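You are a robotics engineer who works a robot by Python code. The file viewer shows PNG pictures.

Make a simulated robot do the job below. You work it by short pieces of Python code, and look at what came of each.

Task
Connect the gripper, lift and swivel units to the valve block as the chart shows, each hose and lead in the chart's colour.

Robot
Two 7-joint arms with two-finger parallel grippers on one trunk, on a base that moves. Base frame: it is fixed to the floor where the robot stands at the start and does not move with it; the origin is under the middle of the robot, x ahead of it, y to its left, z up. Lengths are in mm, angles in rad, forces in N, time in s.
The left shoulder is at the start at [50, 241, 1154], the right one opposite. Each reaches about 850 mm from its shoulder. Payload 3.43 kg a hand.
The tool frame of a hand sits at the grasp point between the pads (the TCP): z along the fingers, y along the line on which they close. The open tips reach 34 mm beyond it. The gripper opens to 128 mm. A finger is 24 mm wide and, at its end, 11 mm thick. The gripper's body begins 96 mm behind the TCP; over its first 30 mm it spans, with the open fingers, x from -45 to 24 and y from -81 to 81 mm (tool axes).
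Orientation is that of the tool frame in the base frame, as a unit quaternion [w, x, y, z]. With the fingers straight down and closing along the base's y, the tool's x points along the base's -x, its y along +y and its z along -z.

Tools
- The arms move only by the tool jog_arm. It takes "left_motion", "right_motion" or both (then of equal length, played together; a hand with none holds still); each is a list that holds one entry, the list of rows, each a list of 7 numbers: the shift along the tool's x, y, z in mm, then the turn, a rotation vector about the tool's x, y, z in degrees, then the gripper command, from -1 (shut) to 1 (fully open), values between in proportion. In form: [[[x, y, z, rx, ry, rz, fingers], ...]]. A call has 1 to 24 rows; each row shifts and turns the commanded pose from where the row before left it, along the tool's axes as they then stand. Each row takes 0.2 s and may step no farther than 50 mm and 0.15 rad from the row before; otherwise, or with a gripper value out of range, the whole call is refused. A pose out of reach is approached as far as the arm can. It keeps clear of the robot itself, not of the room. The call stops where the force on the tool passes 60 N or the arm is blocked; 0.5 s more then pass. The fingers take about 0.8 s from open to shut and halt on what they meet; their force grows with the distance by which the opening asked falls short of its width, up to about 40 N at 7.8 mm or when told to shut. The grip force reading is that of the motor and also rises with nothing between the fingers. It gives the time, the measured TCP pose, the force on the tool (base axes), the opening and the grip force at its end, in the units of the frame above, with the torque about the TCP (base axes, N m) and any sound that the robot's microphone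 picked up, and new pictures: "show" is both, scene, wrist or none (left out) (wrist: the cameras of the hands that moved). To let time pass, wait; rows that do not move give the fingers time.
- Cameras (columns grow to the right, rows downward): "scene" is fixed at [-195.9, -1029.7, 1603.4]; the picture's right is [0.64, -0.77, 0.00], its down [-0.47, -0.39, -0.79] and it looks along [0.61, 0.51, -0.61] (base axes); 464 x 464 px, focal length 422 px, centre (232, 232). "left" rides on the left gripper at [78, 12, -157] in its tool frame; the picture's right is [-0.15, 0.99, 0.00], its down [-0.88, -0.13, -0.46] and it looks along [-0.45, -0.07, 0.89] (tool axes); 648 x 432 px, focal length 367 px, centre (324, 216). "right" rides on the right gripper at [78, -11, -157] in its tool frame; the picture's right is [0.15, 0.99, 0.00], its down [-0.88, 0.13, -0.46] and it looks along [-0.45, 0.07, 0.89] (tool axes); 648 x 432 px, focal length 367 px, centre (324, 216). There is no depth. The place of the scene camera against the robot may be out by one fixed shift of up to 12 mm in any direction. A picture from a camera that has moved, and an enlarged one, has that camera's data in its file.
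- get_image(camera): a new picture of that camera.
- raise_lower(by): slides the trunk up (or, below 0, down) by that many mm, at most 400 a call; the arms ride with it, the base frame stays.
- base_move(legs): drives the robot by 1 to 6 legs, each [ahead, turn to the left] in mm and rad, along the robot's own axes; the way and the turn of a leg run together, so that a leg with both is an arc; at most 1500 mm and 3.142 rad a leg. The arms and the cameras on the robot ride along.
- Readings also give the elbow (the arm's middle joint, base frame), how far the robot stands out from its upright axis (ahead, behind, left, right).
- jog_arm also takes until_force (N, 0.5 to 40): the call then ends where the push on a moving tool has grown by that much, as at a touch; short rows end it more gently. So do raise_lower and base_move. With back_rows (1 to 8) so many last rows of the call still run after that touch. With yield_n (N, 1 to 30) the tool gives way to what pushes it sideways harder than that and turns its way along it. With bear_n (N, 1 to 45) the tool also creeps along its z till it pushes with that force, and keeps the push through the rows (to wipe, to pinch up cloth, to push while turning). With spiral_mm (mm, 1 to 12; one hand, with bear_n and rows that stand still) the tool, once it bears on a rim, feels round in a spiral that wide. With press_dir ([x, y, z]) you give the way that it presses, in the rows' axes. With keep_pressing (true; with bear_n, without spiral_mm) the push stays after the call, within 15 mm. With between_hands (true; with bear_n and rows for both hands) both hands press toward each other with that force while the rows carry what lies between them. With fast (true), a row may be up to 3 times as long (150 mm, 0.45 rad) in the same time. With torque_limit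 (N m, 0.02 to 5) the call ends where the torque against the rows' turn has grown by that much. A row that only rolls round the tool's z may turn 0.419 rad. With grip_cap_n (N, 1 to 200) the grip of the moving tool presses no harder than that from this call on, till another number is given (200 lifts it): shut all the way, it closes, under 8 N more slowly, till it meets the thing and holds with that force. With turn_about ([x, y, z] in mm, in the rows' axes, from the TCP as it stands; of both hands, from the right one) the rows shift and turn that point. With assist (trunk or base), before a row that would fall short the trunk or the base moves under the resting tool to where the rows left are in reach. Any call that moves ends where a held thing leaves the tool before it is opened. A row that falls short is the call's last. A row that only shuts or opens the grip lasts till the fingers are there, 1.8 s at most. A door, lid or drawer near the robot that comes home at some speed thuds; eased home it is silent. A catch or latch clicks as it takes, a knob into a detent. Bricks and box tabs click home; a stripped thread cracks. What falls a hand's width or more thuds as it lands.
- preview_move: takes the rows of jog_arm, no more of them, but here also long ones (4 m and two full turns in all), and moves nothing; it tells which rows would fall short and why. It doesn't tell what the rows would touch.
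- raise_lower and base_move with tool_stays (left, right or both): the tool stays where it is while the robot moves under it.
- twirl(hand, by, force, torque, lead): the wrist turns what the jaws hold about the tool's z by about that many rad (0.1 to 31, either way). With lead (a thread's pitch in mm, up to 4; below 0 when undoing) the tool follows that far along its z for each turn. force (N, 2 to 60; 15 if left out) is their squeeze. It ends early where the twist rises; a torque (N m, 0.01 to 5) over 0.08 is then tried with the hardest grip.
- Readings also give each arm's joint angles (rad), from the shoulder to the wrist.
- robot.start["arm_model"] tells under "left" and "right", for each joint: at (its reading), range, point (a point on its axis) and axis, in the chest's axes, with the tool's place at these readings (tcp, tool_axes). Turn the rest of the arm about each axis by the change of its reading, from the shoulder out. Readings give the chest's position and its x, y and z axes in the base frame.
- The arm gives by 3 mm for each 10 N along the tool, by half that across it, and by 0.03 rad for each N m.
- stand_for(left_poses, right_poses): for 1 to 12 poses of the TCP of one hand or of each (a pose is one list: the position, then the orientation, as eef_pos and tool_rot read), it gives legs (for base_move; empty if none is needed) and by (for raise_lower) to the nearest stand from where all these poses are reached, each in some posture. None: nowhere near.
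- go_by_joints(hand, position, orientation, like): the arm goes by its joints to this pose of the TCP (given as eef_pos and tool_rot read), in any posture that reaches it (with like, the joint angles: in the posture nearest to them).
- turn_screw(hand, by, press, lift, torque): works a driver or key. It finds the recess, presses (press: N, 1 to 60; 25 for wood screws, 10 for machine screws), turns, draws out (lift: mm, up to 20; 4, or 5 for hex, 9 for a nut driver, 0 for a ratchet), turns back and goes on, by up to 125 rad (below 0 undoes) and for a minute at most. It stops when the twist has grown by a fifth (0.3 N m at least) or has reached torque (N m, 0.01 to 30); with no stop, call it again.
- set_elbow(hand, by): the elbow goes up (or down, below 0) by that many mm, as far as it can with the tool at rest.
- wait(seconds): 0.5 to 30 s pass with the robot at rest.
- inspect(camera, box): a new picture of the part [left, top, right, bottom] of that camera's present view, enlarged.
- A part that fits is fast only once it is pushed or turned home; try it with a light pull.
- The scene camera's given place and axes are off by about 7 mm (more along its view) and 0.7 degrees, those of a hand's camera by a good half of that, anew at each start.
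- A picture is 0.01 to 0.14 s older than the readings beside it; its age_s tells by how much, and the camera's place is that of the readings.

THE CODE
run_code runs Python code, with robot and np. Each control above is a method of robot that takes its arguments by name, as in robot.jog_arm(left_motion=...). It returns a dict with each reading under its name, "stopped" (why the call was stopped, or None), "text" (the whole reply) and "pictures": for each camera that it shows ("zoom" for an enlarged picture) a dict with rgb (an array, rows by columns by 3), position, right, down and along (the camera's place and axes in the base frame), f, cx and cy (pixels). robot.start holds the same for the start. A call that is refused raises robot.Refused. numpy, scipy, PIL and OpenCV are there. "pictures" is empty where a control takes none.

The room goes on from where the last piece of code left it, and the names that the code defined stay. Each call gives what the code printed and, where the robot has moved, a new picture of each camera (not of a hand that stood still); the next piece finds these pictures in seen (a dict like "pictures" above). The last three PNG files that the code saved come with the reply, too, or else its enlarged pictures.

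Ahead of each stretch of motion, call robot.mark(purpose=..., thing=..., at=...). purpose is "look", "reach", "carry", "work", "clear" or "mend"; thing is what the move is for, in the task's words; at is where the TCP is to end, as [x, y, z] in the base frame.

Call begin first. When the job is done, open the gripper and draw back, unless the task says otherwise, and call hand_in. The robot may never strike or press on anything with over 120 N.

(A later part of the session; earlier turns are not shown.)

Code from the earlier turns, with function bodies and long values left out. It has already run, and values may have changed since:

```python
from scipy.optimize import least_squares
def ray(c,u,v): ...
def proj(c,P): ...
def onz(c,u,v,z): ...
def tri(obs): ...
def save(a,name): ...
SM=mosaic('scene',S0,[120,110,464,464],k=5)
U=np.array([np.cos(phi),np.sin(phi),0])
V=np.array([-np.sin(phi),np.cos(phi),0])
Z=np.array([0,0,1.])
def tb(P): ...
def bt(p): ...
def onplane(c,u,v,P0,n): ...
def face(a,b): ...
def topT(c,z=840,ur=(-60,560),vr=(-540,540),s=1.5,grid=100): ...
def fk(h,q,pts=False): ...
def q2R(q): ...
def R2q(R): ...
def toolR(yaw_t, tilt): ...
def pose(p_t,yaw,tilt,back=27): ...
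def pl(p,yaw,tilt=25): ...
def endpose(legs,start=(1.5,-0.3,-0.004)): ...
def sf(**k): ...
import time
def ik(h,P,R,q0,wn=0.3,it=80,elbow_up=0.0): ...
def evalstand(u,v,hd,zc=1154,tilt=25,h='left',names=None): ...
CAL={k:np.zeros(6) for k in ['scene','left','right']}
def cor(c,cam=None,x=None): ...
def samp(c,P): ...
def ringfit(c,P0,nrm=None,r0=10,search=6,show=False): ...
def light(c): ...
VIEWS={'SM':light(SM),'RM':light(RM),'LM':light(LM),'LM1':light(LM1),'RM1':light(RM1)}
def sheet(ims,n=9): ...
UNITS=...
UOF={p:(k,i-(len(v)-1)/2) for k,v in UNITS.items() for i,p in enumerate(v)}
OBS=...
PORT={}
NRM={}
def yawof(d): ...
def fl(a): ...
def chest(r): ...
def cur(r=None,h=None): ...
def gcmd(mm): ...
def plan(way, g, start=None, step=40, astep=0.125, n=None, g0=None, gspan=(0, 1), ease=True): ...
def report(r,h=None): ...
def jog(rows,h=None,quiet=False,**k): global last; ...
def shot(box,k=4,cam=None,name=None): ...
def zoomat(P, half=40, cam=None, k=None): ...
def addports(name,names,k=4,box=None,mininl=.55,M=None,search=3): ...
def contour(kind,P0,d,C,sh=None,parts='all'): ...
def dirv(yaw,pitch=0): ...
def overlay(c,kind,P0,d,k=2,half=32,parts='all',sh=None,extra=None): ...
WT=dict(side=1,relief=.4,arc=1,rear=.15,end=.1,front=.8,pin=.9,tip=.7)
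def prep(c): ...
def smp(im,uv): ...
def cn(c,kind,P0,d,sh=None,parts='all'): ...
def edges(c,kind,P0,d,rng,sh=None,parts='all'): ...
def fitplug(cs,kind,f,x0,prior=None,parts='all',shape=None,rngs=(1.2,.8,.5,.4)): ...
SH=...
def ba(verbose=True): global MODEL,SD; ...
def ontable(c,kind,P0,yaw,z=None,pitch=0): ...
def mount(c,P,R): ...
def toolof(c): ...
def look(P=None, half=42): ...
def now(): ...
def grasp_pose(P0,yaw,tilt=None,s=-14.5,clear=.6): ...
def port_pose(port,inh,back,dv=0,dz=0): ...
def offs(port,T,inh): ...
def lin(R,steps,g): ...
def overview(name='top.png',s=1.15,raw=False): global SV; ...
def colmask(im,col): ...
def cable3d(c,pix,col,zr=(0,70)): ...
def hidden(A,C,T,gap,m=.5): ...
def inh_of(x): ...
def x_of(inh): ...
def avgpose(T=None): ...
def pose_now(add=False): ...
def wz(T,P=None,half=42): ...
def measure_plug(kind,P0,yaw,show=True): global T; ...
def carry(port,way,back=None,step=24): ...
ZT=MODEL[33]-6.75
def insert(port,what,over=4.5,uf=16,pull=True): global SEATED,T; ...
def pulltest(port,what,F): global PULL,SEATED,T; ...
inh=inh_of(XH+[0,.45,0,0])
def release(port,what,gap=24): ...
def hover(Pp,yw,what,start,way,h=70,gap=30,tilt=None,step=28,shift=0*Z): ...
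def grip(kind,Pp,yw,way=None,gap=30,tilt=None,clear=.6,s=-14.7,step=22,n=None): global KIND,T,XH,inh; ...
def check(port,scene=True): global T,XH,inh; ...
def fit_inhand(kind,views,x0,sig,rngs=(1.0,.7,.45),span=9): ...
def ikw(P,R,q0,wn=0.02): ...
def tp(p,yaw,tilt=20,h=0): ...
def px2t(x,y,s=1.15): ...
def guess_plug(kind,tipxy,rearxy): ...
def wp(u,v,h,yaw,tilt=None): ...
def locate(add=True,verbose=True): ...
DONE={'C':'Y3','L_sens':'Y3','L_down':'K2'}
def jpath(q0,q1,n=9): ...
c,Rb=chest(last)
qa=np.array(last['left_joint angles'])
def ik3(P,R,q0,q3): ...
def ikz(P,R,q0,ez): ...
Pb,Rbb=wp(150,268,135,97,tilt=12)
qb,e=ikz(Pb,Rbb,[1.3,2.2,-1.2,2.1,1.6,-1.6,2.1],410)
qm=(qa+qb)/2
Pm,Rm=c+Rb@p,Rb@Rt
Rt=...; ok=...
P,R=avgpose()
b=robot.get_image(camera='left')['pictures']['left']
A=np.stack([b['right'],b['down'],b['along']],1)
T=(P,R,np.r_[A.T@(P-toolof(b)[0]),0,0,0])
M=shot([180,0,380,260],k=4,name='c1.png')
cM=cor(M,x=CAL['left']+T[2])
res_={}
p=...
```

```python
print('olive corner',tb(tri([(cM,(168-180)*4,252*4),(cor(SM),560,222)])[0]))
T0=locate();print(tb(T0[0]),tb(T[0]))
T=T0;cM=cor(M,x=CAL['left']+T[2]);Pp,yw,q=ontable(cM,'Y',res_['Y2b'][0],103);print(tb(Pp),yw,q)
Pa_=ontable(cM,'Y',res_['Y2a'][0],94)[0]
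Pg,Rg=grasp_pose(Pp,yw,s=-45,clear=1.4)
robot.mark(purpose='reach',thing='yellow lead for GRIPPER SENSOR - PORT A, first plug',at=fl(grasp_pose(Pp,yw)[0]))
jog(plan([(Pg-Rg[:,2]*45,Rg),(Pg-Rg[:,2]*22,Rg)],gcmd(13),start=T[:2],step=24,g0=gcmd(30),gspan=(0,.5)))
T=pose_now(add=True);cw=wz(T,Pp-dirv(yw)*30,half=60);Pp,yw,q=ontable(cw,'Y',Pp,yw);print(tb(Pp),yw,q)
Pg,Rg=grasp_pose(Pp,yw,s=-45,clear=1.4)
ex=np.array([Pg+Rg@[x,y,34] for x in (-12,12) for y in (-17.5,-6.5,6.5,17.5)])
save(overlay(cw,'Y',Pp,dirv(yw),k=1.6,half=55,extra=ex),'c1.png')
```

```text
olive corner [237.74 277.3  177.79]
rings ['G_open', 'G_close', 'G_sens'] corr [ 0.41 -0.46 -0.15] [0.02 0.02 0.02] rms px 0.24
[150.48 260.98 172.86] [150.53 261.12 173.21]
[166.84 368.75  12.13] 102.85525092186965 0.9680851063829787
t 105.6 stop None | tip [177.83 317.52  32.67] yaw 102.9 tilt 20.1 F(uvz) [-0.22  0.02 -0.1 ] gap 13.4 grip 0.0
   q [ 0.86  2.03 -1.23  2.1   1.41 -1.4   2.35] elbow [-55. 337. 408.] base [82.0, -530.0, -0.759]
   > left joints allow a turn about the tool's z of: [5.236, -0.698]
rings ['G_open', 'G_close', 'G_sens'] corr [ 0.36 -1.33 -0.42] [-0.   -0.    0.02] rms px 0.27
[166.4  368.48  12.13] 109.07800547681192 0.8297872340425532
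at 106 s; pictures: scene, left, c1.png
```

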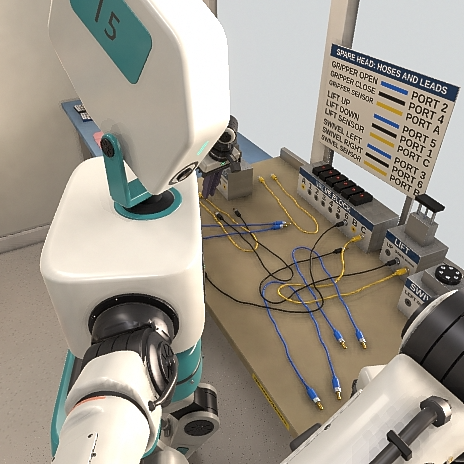

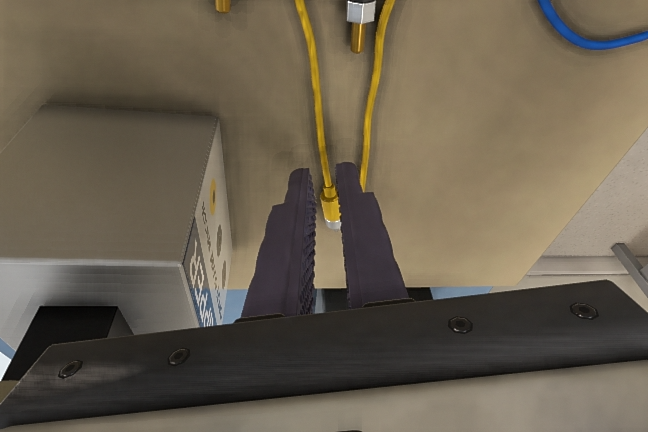

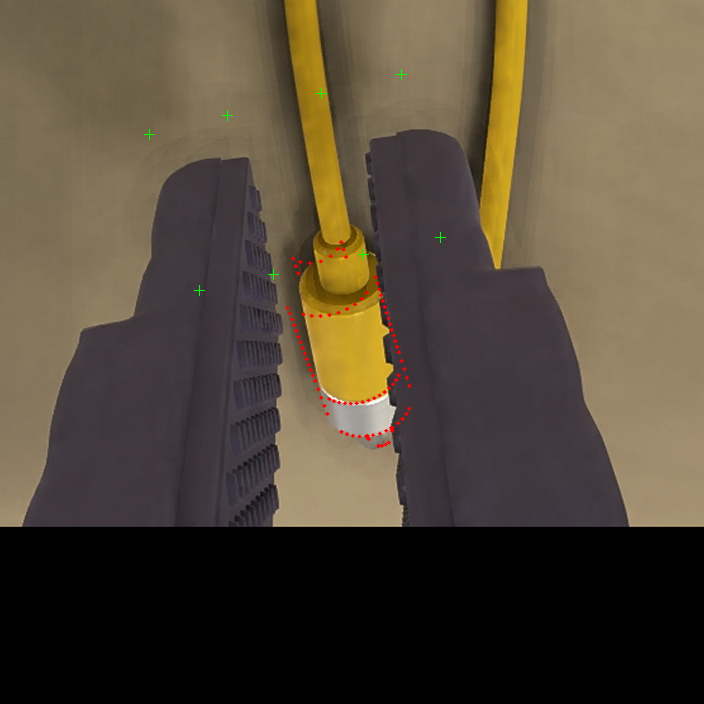

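```python
print([tb(onz(cM,(168-180)*4,252*4,ZT+h)).round() for h in (135,150,165)])
Pp,yw=bt([166.84,368.75,12.13]),102.85
Pg,Rg=grasp_pose(Pp,yw,s=-45,clear=1.2)
rows=plan([(Pg,Rg)],gcmd(13),start=T[:2],step=9)+[[0,0,0,0,0,0,gcmd(g)] for g in (20,27,34,40,40)]
jog(rows)
T=pose_now(add=True);cw=wz(T,Pp-dirv(yw)*20,half=60);Pp2,yw2,q=ontable(cw,'Y',Pp,yw);print(tb(Pp2),yw2,q)
save(overlay(cw,'Y',Pp2,dirv(yw2),k=1.6,half=50),'c1.png')
```

```text
[array([252., 315., 140.]), array([243., 301., 155.]), array([235., 286., 170.])]
t 107.9 stop None | tip [176.19 325.15  11.81] yaw 102.8 tilt 19.8 F(uvz) [ 0.41  1.13 -0.4 ] gap 40.1 grip 0.1
   q [ 0.84  2.03 -1.29  2.08  1.38 -1.32  2.36] elbow [-50. 335. 404.] base [82.0, -530.0, -0.759]
   > left joints allow a turn about the tool's z of: [5.236, -0.698]
rings ['G_close', 'G_sens'] corr [ 0.44 -2.13  0.02] [0.02 0.01 0.02] rms px 0.21
[166.77 368.67  12.13] 103.20581223688403 0.9787234042553191
at 108 s; pictures: scene, left, c1.png
```

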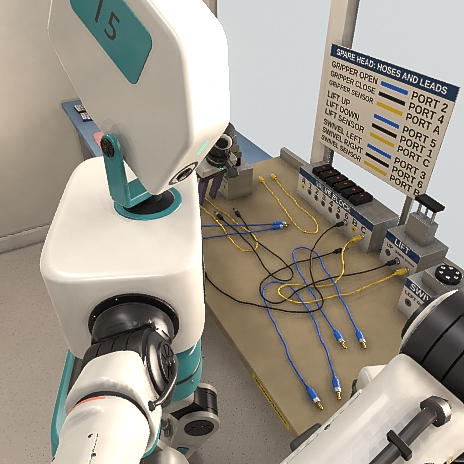

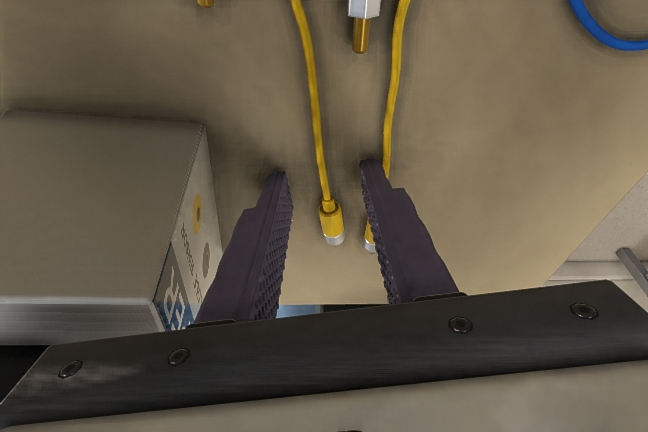

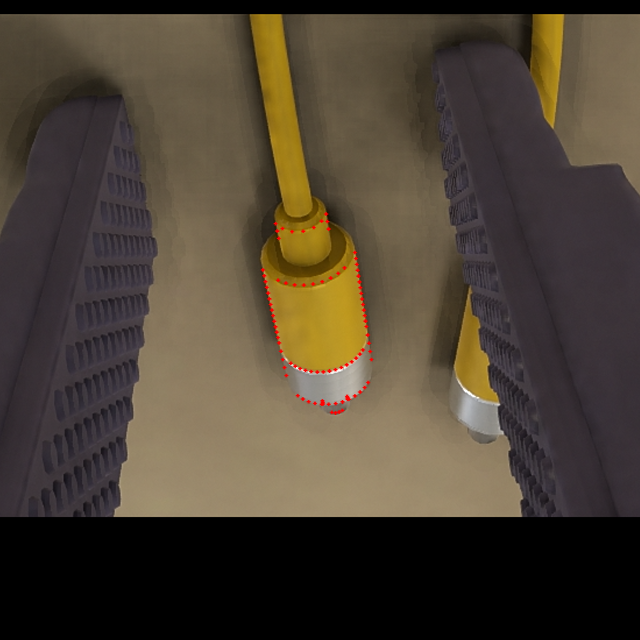

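```python
Pp,yw=Pp2,yw2
Pg,Rg=grasp_pose(Pp,yw,s=-15,clear=.7)
grip('Y',Pp,yw,way=[(T[0]*.6+Pg*.4+Z*.5,Rg)],gap=20,step=7,clear=.7,s=-15)
```

```text
t 110.3 stop None | tip [169.2  355.03  11.05] yaw 103.2 tilt 20.0 F(uvz) [ 0.09  0.04 -0.7 ] gap 12.4 grip 40.2
   q [ 0.87  2.07 -1.35  2.03  1.39 -1.27  2.27] elbow [-64. 339. 410.] base [82.0, -530.0, -0.759]
   > left joints allow a turn about the tool's z of: [5.236, -0.698]
rings ['G_open', 'G_close', 'G_sens'] corr [-0.2  -1.17 -0.97] [-0.01 -0.05  0.03] rms px 0.25
in hand: expected [26.78  5.31 20.01 -0.1 ] fit [27.14  5.34 19.92 -0.02] [-15.34  -0.02  38.23]
at 111 s; pictures: scene, left, c2.png
```

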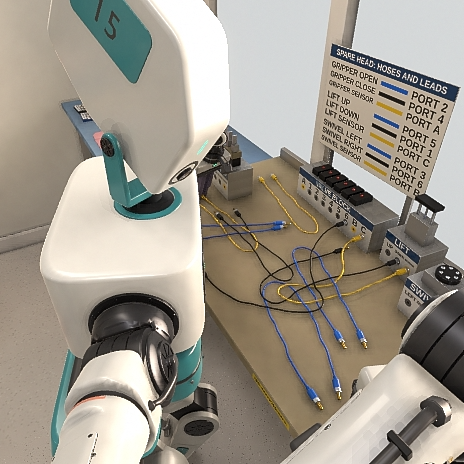

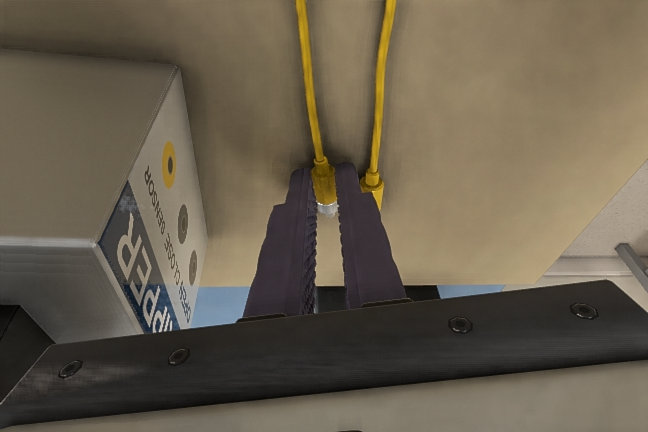

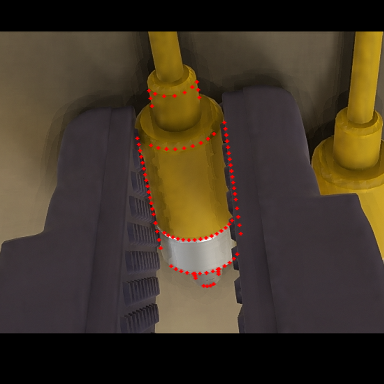

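```python
P,R=T[:2]
robot.mark(purpose='carry',thing='yellow lead to valve block PORT A',at=fl(port_pose('A',inh,0)[0]))
def carry(port,way,back=None,step=26):
    back=back or SH[KIND]['sp']+9
    Pt,Rt=port_pose(port,inh,back);rows=plan(way+[(Pt,Rt)],-1,start=T[:2],step=step)
    cr=plan(way+[(Pt,Rt)],-1,start=T[:2],step=48,astep=.145,ease=False)
    if len(cr)<=24:
        pv=robot.preview_move(left_motion=[cr])['text'];assert pv.startswith('every row'),pv
    if 24<len(rows)<=27:
        r2=plan(way+[(Pt,Rt)],-1,start=T[:2],step=step,n=24)
        if len(r2)==24: rows=r2
    jog(rows)
carry('A',[wp(168,345,42,103),wp(185,290,105,85),wp(250,222,122,45),wp(355,192,85,8)],step=30)
check('A')
```

```text
t 115.3 stop None | tip [431.71 199.68  43.2 ] yaw -2.1 tilt 19.7 F(uvz) [-1.11  0.1   0.9 ] gap 12.4 grip 39.9
   q [ 0.84  1.54 -0.9   1.62  1.4  -1.2   0.44] elbow [ 64. 316. 313.] base [82.0, -530.0, -0.759]
   > left joints allow a turn about the tool's z of: [3.316, -2.443]
rings ['2', '3', '4', '5'] corr [-0.61  0.16  0.61] [-0.    0.02  0.03] rms px 0.22
in hand before [27.14  5.34 19.92 -0.02] now [26.83  5.46 19.83  0.11]
offset [-18.92   1.43  -1.3 ] [-0.03 -0.05]
at 119 s; pictures: scene, left, c1.png
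```

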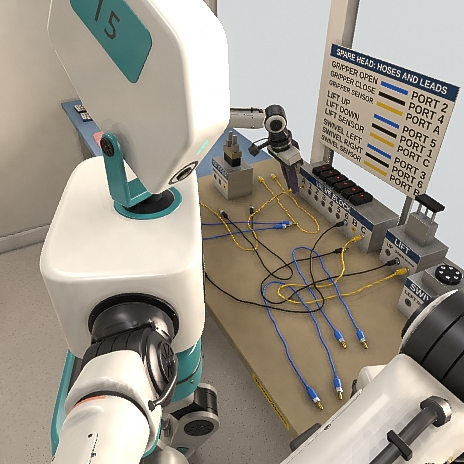

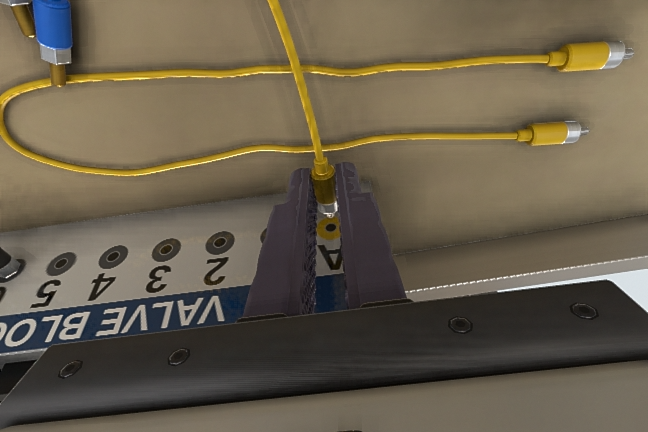

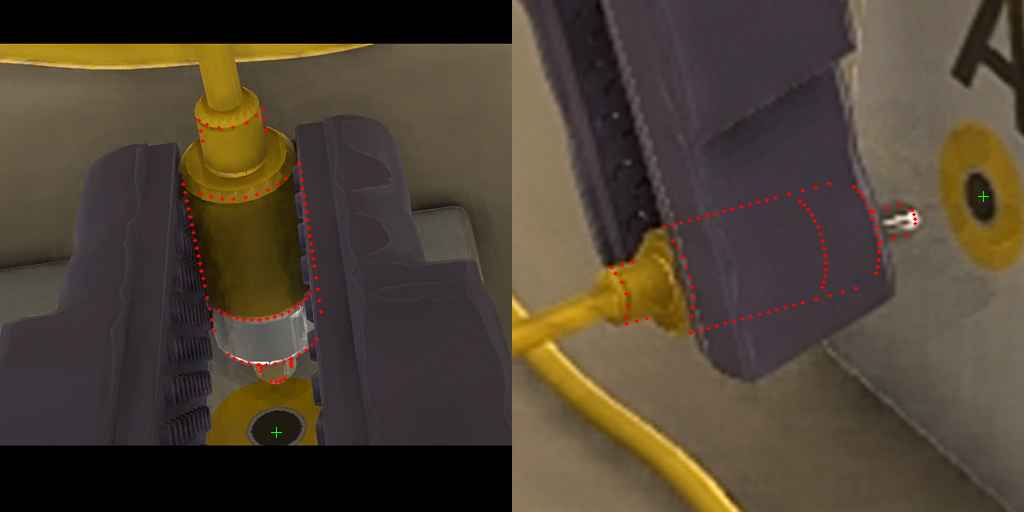

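```python
insert('A','yellow lead in PORT A',over=5,uf=20)
if SEATED: DONE['A']='Y2'
overview()
```

```text
t 121.9 stop None | tip [448.97 197.58  46.02] yaw -2.0 tilt 18.8 F(uvz) [-11.67  -0.94  -1.3 ] gap 12.5 grip 39.8
   q [ 0.89  1.45 -0.87  1.51  1.37 -1.28  0.39] elbow [ 79. 306. 298.] base [81.9, -530.0, -0.759]
   > left joints allow a turn about the tool's z of: [3.316, -2.618]
   > heard: snap
rings ['2', '3', '4', '5'] corr [1.18 0.24 0.46] [-0.01  0.08 -0.01] rms px 0.15
pushed: offset [-0.14  0.08  0.35] [-0.04 -1.  ] F -11.6
rings ['2', '3', '4', '5'] corr [-0.9   0.26  0.55] [-0.01  0.01  0.02] rms px 0.24
pulled: offset [-0.03  0.11  0.06] F 5.0 holds []
at 127 s; pictures: scene, left, top.png
```

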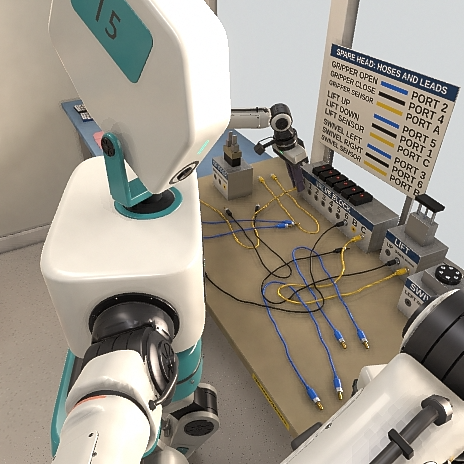

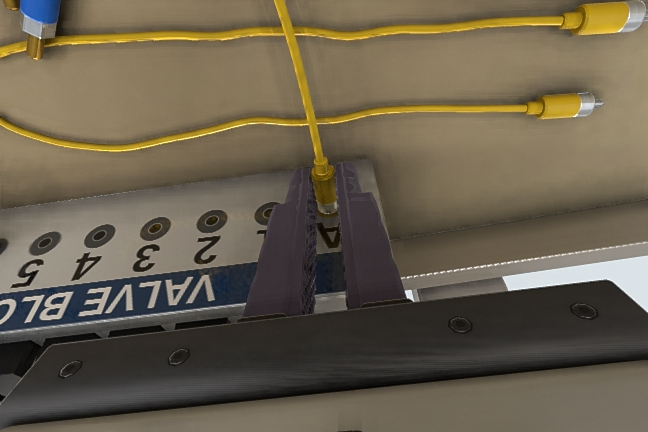

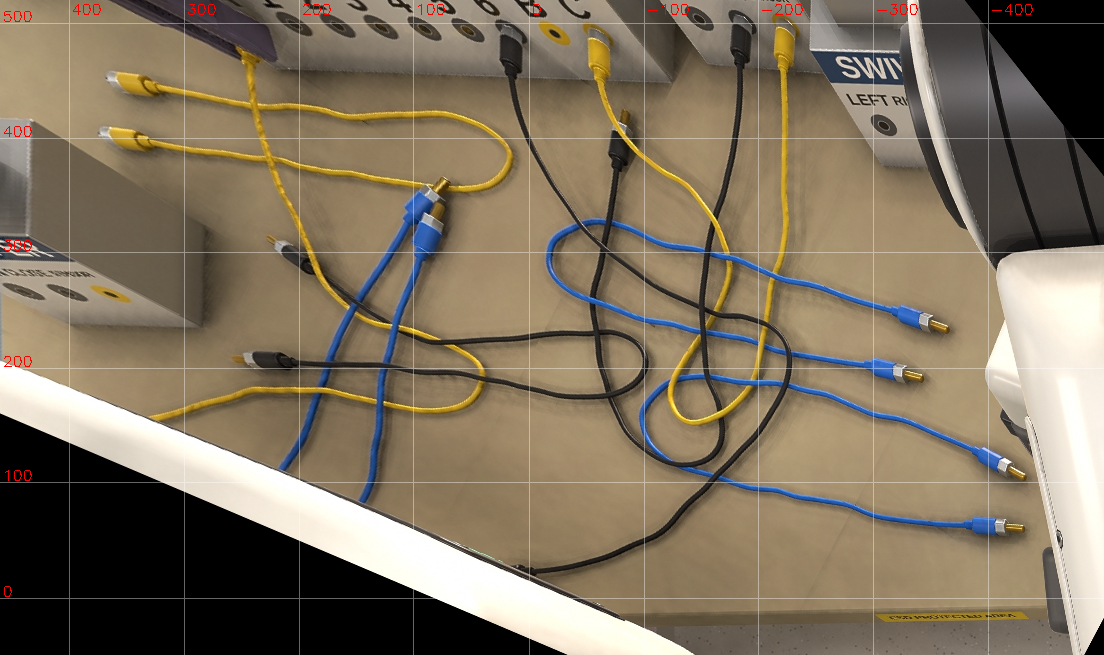

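```python
st,up=release('A','yellow lead in PORT A',gap=24)
Pp,yw=bt([138,374,12.13]),92
hover(Pp,yw,'yellow lead for GRIPPER SENSOR, second plug',st,[up,wp(300,215,118,28),wp(185,275,112,75)],h=72,step=35)
T=pose_now(add=True)
M=shot([200,30,450,260],k=3,name='c1.png');cM=cor(M,x=CAL['left']+T[2])
```

```text
t 132.2 stop None | tip [140.6  334.26  81.25] yaw 91.8 tilt 20.0 F(uvz) [-0.5   0.99 -0.6 ] gap 28.9 grip 0.0
   q [ 0.95  2.29 -1.24  2.24  1.47 -1.36  2.05] elbow [-131.  321.  434.] base [82.0, -530.0, -0.759]
   > left joints allow a turn about the tool's z of: [5.061, -0.873]
rings ['G_open', 'G_close', 'G_sens'] corr [ 0.14 -1.31 -0.01] [ 0.02 -0.01  0.04] rms px 0.19
at 132 s; pictures: scene, left, c1.png
```

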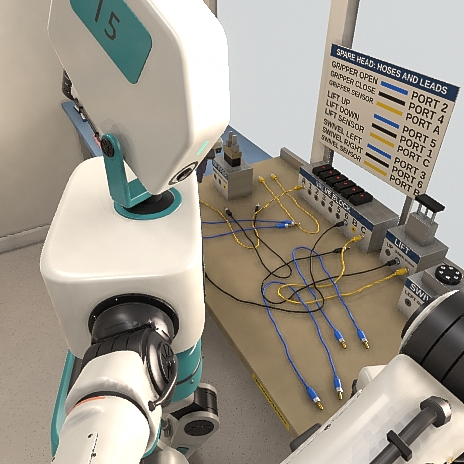

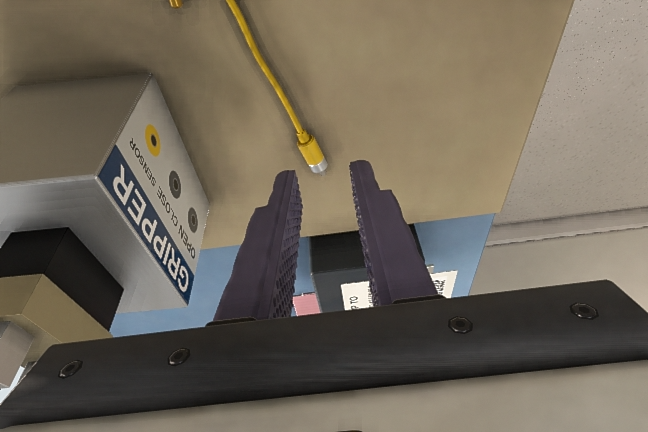

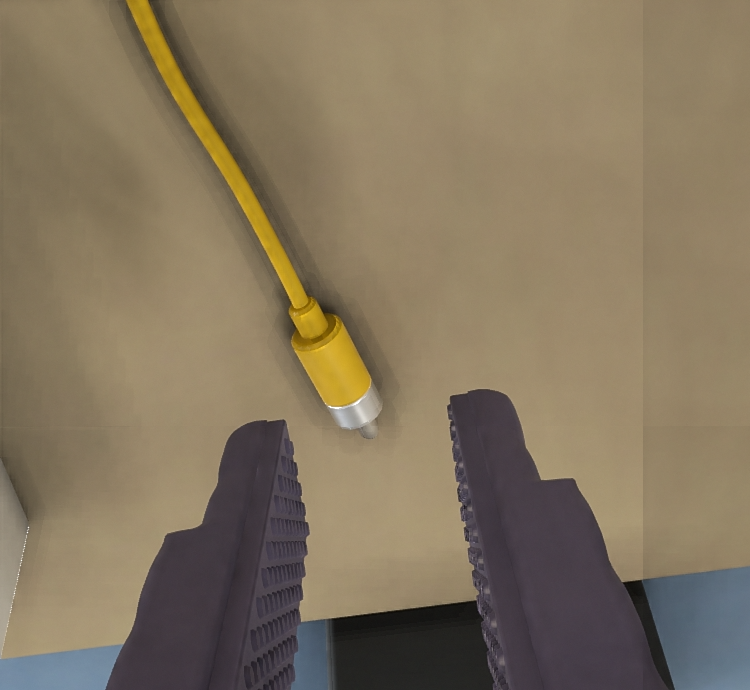

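```python
import inspect as _i
def ba2():
    # ports and the left camera only; every view has its own pose noise
    global MODEL
    views=[v for v in VIEWS if VIEWS[v]['cam']=='left' and any(o[0]==v and o[1] in UOF for o in OBS)]+['SM']
    byv={v:[o for o in OBS if o[0]==v and o[1] in UOF] for v in views};M0=MODEL.copy()
    def ports(x):
        P={};N={}
        for j,(k,v) in enumerate(UNITS.items()):
            u,w,a=x[3*j:3*j+3];n=U*np.cos(a)+V*np.sin(a);t=np.array([-n[1],n[0],0]);c=bt([u,w,0]);c[2]=M0[30]
            for p in v: P[p]=c-t*UOF[p][1]*36.0;N[p]=n
        return P,N
    def res(x):
        P,N=ports(x);out=[]
        for i,v in enumerate(views):
            y=x[12+6*i:18+6*i];C=cor(VIEWS[v],x=CAL[VIEWS[v]['cam']]+y);a=np.array([o[2:] for o in byv[v]])
            out+=list(((proj(C,np.array([P[o[1]] for o in byv[v]]))-a[:,:2])/a[:,2:]*2).ravel())
            out+=list(y[:3]/(.7 if v!='SM' else .5))+list(y[3:]/(.0015 if v!='SM' else .0005))
        return np.r_[out,(x[3:5]-M0[21:23])/.2]
    o=least_squares(res,np.r_[M0[18:30],np.zeros(6*len(views))],loss='soft_l1',x_scale='jac',max_nfev=12)
    P,N=ports(o.x)
    for j,k in enumerate(UNITS): print(k,M0[18+3*j:20+3*j],np.degrees(M0[20+3*j]).round(2),'->',o.x[3*j:3*j+2],np.degrees(o.x[3*j+2]).round(2))
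    print('scene shift',o.x[-6:-3],np.degrees(o.x[-3:]),'mean left corr',o.x[12:-6].reshape(-1,6).mean(0))
    PORT.update(P);NRM.update(N);MODEL[18:30]=o.x[:12];CAL['scene']=CAL['scene']+o.x[-6:];CAL['scene0']=o.x[-6:]
ba2()
T=pose_now()
pa=onz(cM,369,436,MODEL[33]);pb=onz(cM,301,303,MODEL[33]);d=(pa-pb)/np.linalg.norm(pa-pb)
Pp,yw,q=measure_plug('Y',pa-d*9,yawof(d))
assert q>.85
grip('Y',Pp,yw,clear=.6,s=-15)
```

```text
G [240.73 350.16] -1.74 -> [240.75 350.22] -1.73
V [459.93  53.85] -2.06 -> [459.93  53.85] -2.06
L [ 465.17 -210.07] -4.59 -> [ 465.18 -210.1 ] -4.62
S [ 378.66 -363.29] -1.78 -> [ 378.64 -363.33] -1.76
scene shift [ 0. -0.  0.] [0. 0. 0.] mean left corr [ 0.2  -0.4   0.03  0.    0.    0.  ]
rings ['G_open', 'G_close', 'G_sens'] corr [ 0.09 -1.24  0.17] [ 0.03 -0.01  0.04] rms px 0.20
rings ['G_open', 'G_close', 'G_sens'] corr [ 0.08 -1.23  0.18] [ 0.03 -0.01  0.04] rms px 0.21
plug [143.57 377.13  12.13] yaw 106.1 q 0.97
t 134.4 stop None | tip [147.64 364.52  11.65] yaw 106.2 tilt 20.5 F(uvz) [0.25 1.28 2.7 ] gap 12.3 grip 39.7
   q [ 0.89  2.12 -1.4   2.06  1.38 -1.25  2.29] elbow [-79. 330. 417.] base [82.0, -530.0, -0.759]
   > left joints allow a turn about the tool's z of: [5.236, -0.698]
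rings ['G_open', 'G_close', 'G_sens'] corr [ 1.15 -1.84 -0.33] [-0.03 -0.02  0.05] rms px 0.29
in hand: expected [26.27  5.95 20.46 -0.1 ] fit [26.31  5.98 20.36  0.04] [-14.75   0.04  37.55]
at 135 s; pictures: scene, left, c2.png
```

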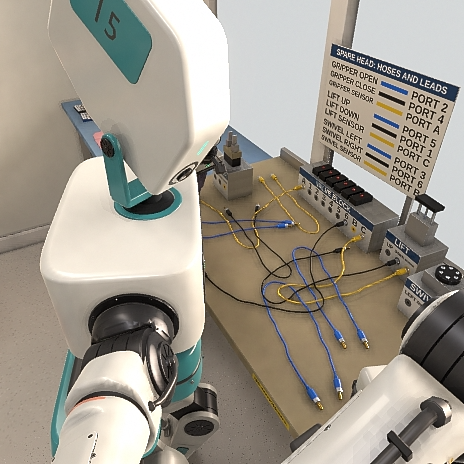

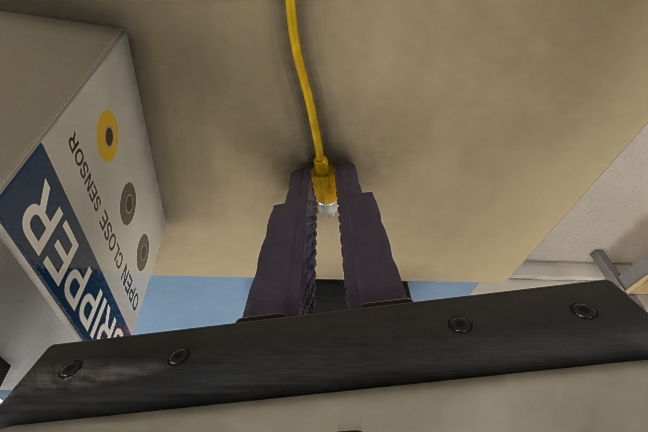

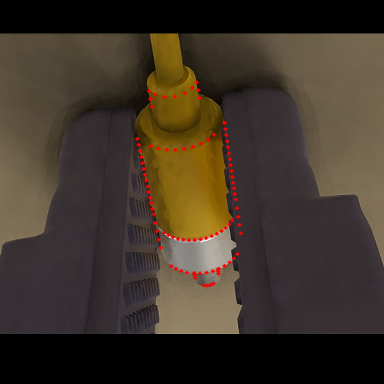

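```python
CAL.pop('scene0',None)
x0=XH.copy();x0[1]=5.55;XH=fit_inhand(KIND,[(wz(T),T,1)],x0,[4,.15,.25,.3]);inh=inh_of(XH);print(XH)
P,R=T[:2]
robot.mark(purpose='carry',thing='yellow lead to GRIPPER SENSOR',at=fl(port_pose('G_sens',inh,0)[0]))
carry('G_sens',[wp(148,362,28,100),wp(162,338,46,50),wp(190,318,44,8)],step=24)
check('G_sens')
```

```text
[26.73  5.56 20.25  0.04]
t 138.5 stop None | tip [205.63 315.62  44.7 ] yaw -1.4 tilt 20.3 F(uvz) [ 0.5   0.63 -0.3 ] gap 12.3 grip 40.3
   q [ 1.1   2.36 -1.53  2.09  1.7  -0.8   0.08] elbow [-160.  322.  419.] base [82.0, -530.0, -0.759]
   > left joints allow a turn about the tool's z of: [2.967, -3.665]
rings ['G_open', 'G_close'] corr [-0.23 -0.92  0.03] [ 0.04 -0.01  0.  ] rms px 0.13
in hand before [26.73  5.56 20.25  0.04] now [26.44  5.61 20.21 -0.07]
offset [-19.01   0.39   0.21] [0.37 0.03]
at 139 s; pictures: scene, left, c1.png
```

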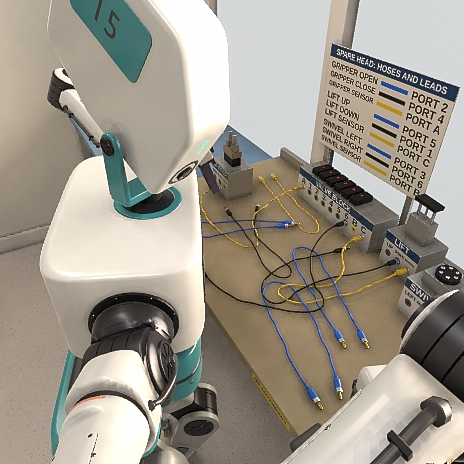

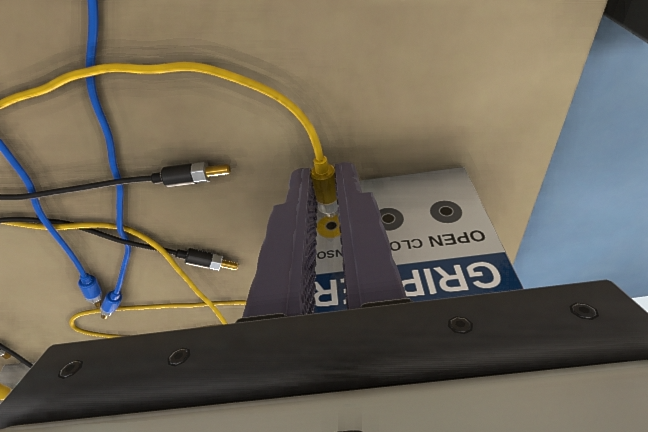

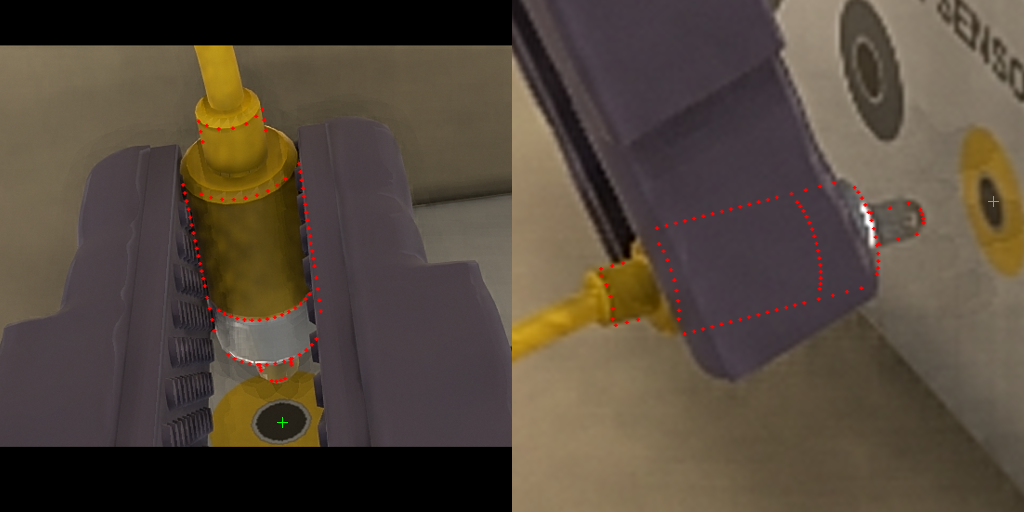

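```python
insert('G_sens','yellow lead in GRIPPER SENSOR',over=5,uf=20)
if SEATED: DONE['G_sens']='Y2'
overview()
```

```text
t 141.3 stop None | tip [224.36 314.94  44.98] yaw -1.8 tilt 19.6 F(uvz) [-10.68  -0.45   2.2 ] gap 12.3 grip 40.2
   q [ 1.08  2.29 -1.49  2.04  1.72 -0.83  0.09] elbow [-141.  327.  414.] base [82.0, -530.0, -0.759]
   > left joints allow a turn about the tool's z of: [2.967, -3.665]
   > heard: snap
rings ['G_open', 'G_close'] corr [ 0.21 -1.15 -0.49] [0.04 0.02 0.01] rms px 0.28
pushed: offset [ 0.38 -0.15 -0.35] [ 0.12 -0.66] F -10.7
rings ['G_open', 'G_close'] corr [ 0.81 -0.95 -0.32] [0.04 0.04 0.  ] rms px 0.11
pulled: offset [-0.16 -0.25 -0.06] F 3.3 holds []
at 152 s; pictures: scene, left, top.png
```

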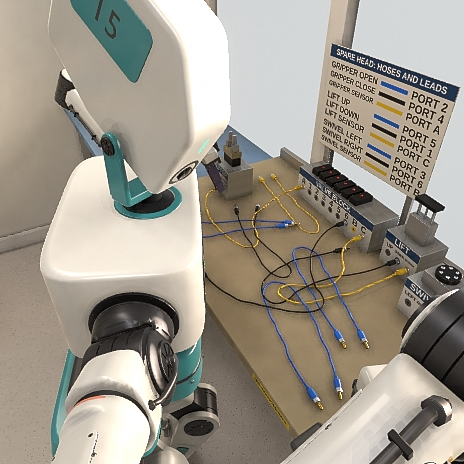

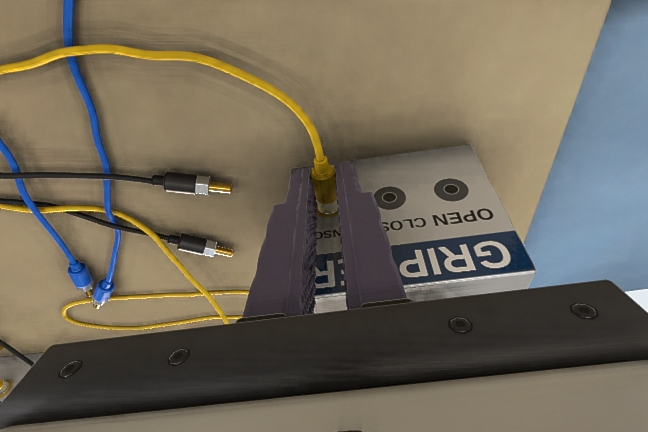

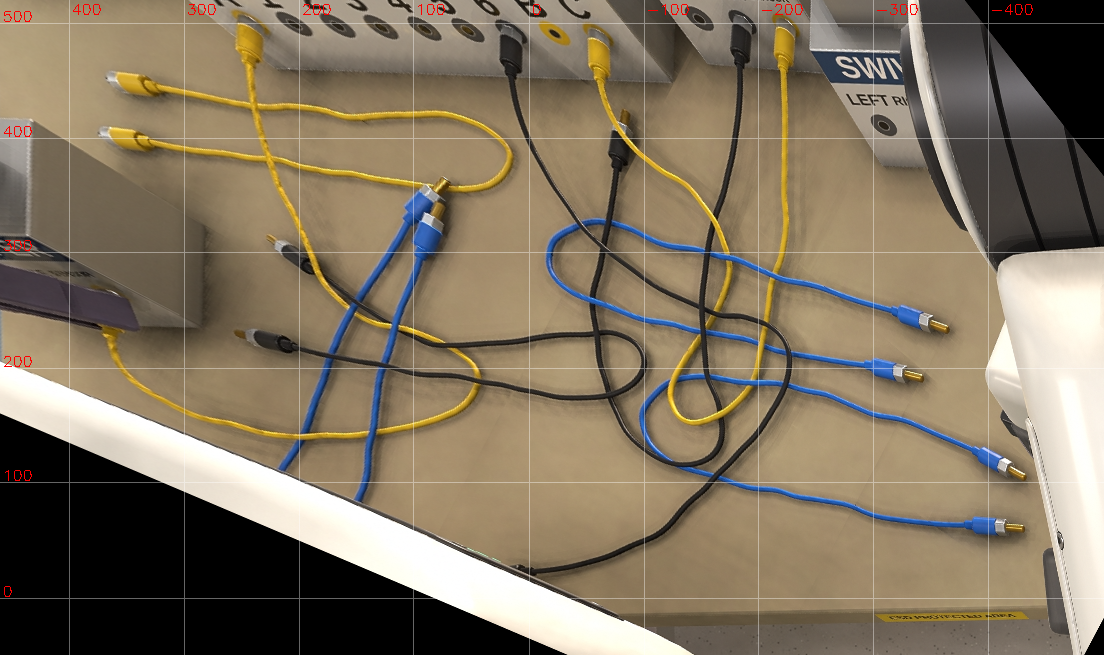

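```python
Pp,yw=guess_plug('H',(236,333),(298,349))
st,up=release('G_sens','yellow lead in GRIPPER SENSOR',gap=24)
hover(Pp,yw,'black hose for GRIPPER CLOSE - PORT 4, first plug',st,[up,wp(195,265,88,35)],h=66,step=30)
Pp,yw,q=measure_plug('H',Pp,yw)
```

```text
scene: [226.82 238.21  12.13] 77.8 1.0
t 158.0 stop None | tip [219.5  201.81  73.34] yaw 78.3 tilt 19.9 F(uvz) [-0.83  0.75  0.  ] gap 30.3 grip 0.2
   q [ 0.56  1.86 -0.69  2.28  1.43 -1.57  2.3 ] elbow [  7. 328. 394.] base [82.0, -530.0, -0.759]
   > left joints allow a turn about the tool's z of: [5.236, -0.698]
rings [] corr [0. 0. 0.] [0. 0. 0.] None
plug [229.79 233.5   12.13] yaw 67.1 q 0.93
at 161 s; pictures: scene, left, c2.png
```

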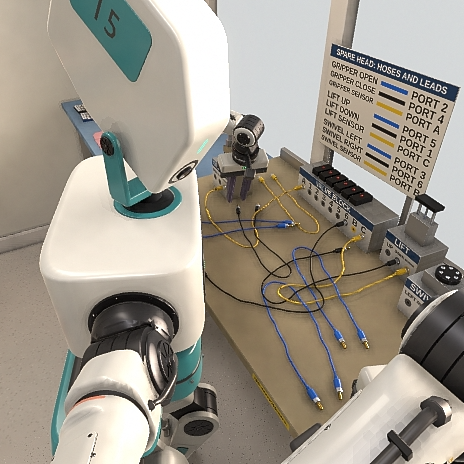

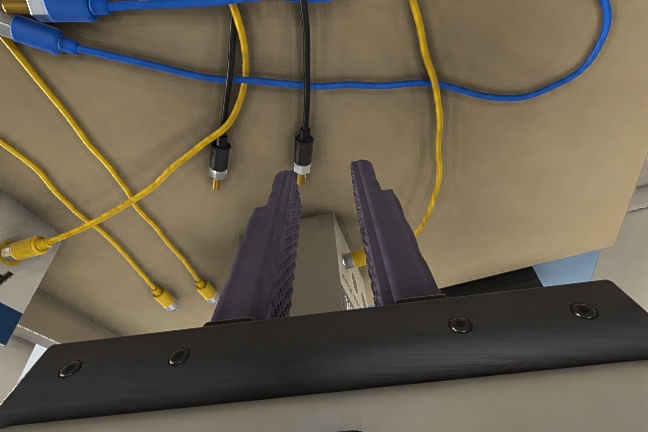

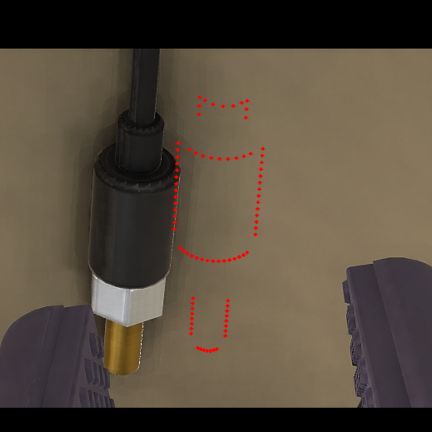

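```python
def plugscore(c,kind,P1,d,D):
    # edge strength plus colour of collar and body, for many shifts D
    im=prep(c);uv,n,L=cn(c,kind,P1,d);w=np.array([WT[l] for l in L]);sc=c['f']/((P1-c['position'])@c['along'])
    sh=proj(c,P1+D)-proj(c,P1);h=max(1.2,.6*sc);q=uv[None]+sh[:,None]
    s=(np.minimum(np.linalg.norm(smp(im,q+n*h)-smp(im,q-n*h),axis=2),40)*w).sum(1)/(40*w.sum())
    e1=c['position']-P1;e1-=d*(e1@d);e1/=np.linalg.norm(e1);e2=np.cross(d,e1)
    col=proj(c,np.array([P1+d*s_+e1*5.5+e2*y for s_ in (-6,-4,-2) for y in (-3,0,3)]));px=smp(im,col[None]+sh[:,None])
    s+=.4*(((px.max(2)-px.min(2))<.17*px.max(2))&(px.max(2)>75)).mean(1)
    return s
def ontable(c,kind,P0,yaw,z=None,pitch=0,span=5,yspan=6):
    z=MODEL[33] if z is None else z
    f=lambda x:(np.array([x[0],x[1],z]),dirv(x[2],pitch))
    P0=np.array([P0[0],P0[1],z])
    for sp,stp,ys in ([(span,1.,np.arange(-yspan,yspan+.1,4))] if span>5 else [])+[(min(span,5) if span<=5 else 1.5,.5,(-6,-3,0,3,6) if span<=5 else (-2,0,2))]:
        best=(-1,);g=np.arange(-sp,sp+.01,stp);DX,DY=[a.ravel() for a in np.meshgrid(g,g)];D=np.stack([DX,DY,0*DX],1)
        for dyaw in ys:
            d=dirv(yaw+dyaw);P1=P0-dirv(yaw)*14+d*14;s=plugscore(c,kind,P1,d,D);i=s.argmax()
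            if s[i]>best[0]: best=(s[i],P1+D[i],yaw+dyaw)
        _,P0,yaw=best
    x,q=fitplug([c],kind,f,[P0[0],P0[1],yaw],rngs=(.8,.45))
    return f(x)[0],x[2],float(plugscore(c,kind,*f(x),np.zeros((1,3)))[0])
def measure_plug(kind,P0,yaw,show=True,span=14,yspan=16,newT=True):
    global T
    if newT: T=pose_now(add=True)
    c=wz(T,P0-dirv(yaw)*12,half=52);Pp,yw,q=ontable(c,kind,P0,yaw,span=span,yspan=yspan)
    print('plug',tb(Pp),'yaw %.1f q %.2f'%(yw,q))
    if show: save(overlay(c,kind,Pp,dirv(yw),k=1.5,half=36),'c3.png')
    return Pp,yw,q
t0=time.time()
Pp,yw,q=measure_plug('H',bt([243,232,12]),66,newT=False);print(time.time()-t0)
```

```text
plug [245.09 233.15  12.13] yaw 64.2 q 1.28
4.003600120544434
at 161 s; pictures: c3.png
```

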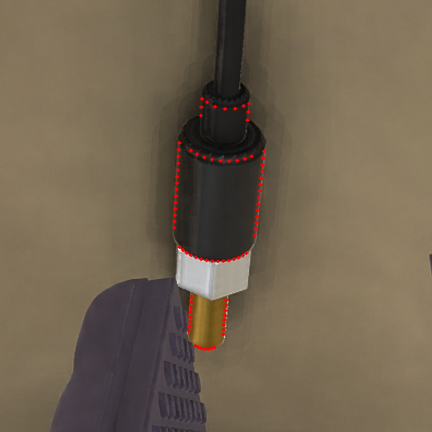

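```python
P,R=avgpose();T=(P,R,T[2])
grip('H',Pp,yw-1,gap=38,clear=.6,s=-15)
```

```text
t 163.5 stop None | tip [238.43 218.9   11.61] yaw 63.0 tilt 19.8 F(uvz) [-3.44 -1.36  6.5 ] gap 12.3 grip 39.8
   q [ 0.5   1.89 -0.91  2.25  1.22 -1.25  2.09] elbow [  5. 331. 400.] base [81.9, -530.0, -0.759]
   > left joints allow a turn about the tool's z of: [5.236, -0.873]
in hand: expected [26.85  4.81 19.9  -0.1 ] fit [28.36  4.82 19.82  0.14] [-16.31   0.14  39.09]
at 164 s; pictures: scene, left, c2.png
```

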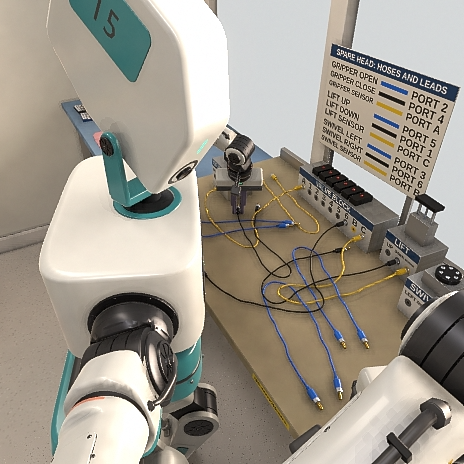

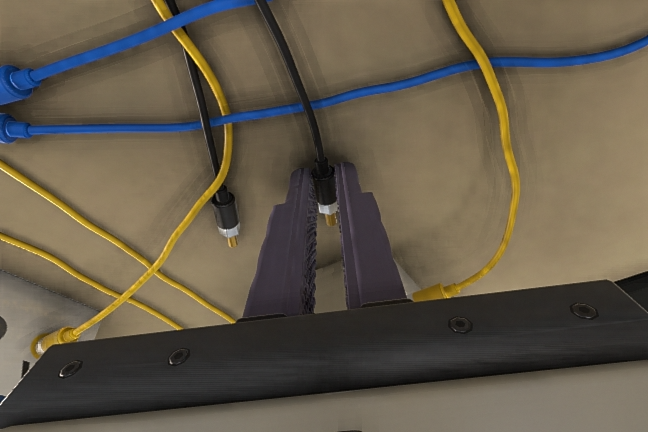

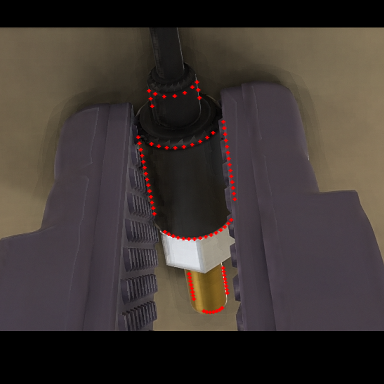

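```python
x0=XH.copy();x0[1]=5.5;XH=fit_inhand(KIND,[(wz(T),T,1)],x0,[4,.15,.25,.3]);inh=inh_of(XH);print(XH)
P,R=T[:2]
robot.mark(purpose='carry',thing='black hose to valve block PORT 4',at=fl(port_pose('4',inh,0)[0]))
carry('4',[(P+Z*35,R),wp(275,165,95,55),wp(335,55,92,32),wp(375,12,62,18)],step=26)
check('4')
```

```text
[27.64  5.5  19.78  0.18]
t 167.3 stop None | tip [422.08  56.5   43.36] yaw -2.2 tilt 20.1 F(uvz) [-0.18  0.47  0.  ] gap 12.3 grip 39.8
   q [ 0.88  1.24 -0.82  1.8   1.14 -1.46  0.81] elbow [120. 272. 261.] base [82.0, -530.0, -0.759]
   > left joints allow a turn about the tool's z of: [3.84, -2.618]
rings ['1', '2', '3', 'B', 'L_up'] corr [ 0.62 -0.78  1.06] [0.04 0.04 0.03] rms px 0.14
in hand before [27.64  5.5  19.78  0.18] now [27.29  5.73 19.49 -0.02]
offset [-22.45   0.88  -0.61] [-0.03  0.61]
at 168 s; pictures: scene, left, c1.png
```

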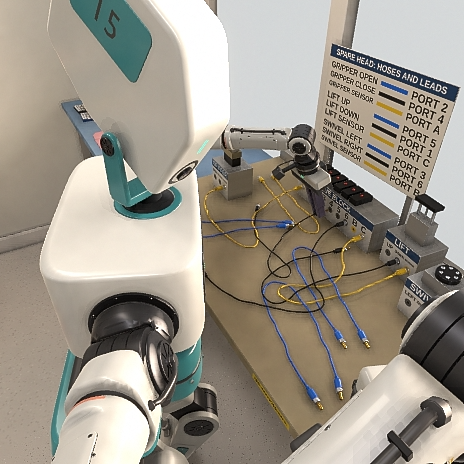

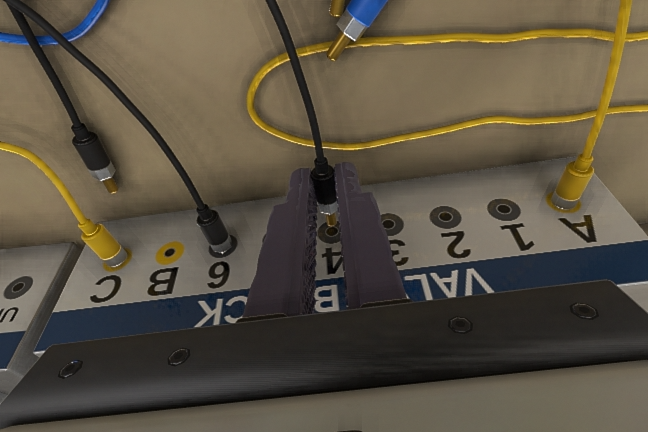

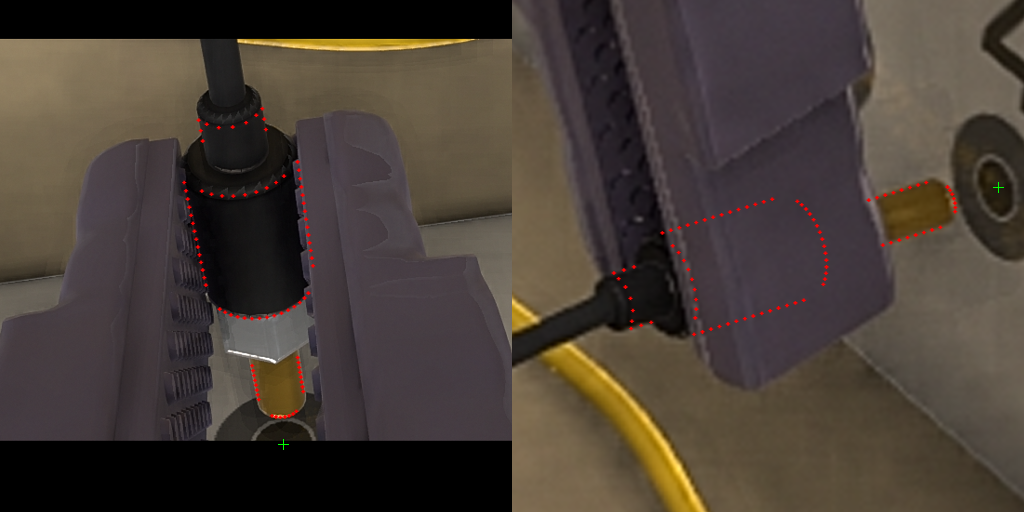

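```python
insert('4','black hose in PORT 4',over=5,uf=22)
if SEATED: DONE['4']='K3'
overview()
```

```text
t 170.7 stop None | tip [442.7   54.43  43.88] yaw -2.1 tilt 19.1 F(uvz) [-8.63  0.9   3.1 ] gap 12.4 grip 40.0
   q [ 0.93  1.16 -0.82  1.68  1.12 -1.5   0.74] elbow [134. 253. 253.] base [82.0, -530.0, -0.759]
   > left joints allow a turn about the tool's z of: [3.665, -2.967]
   > heard: snap
rings ['1', '2', '3', 'B'] corr [1.48 0.42 0.62] [-0.02  0.07  0.05] rms px 0.19
pushed: offset [-0.23 -0.05 -0.22] [ 0.02 -0.28] F -8.7
rings ['1', '2', '3', 'B'] corr [-0.31 -0.47  0.13] [ 0.03  0.01 -0.  ] rms px 0.25
pulled: offset [-0.13  0.   -0.43] F 3.0 holds []
at 172 s; pictures: scene, left, top.png
```

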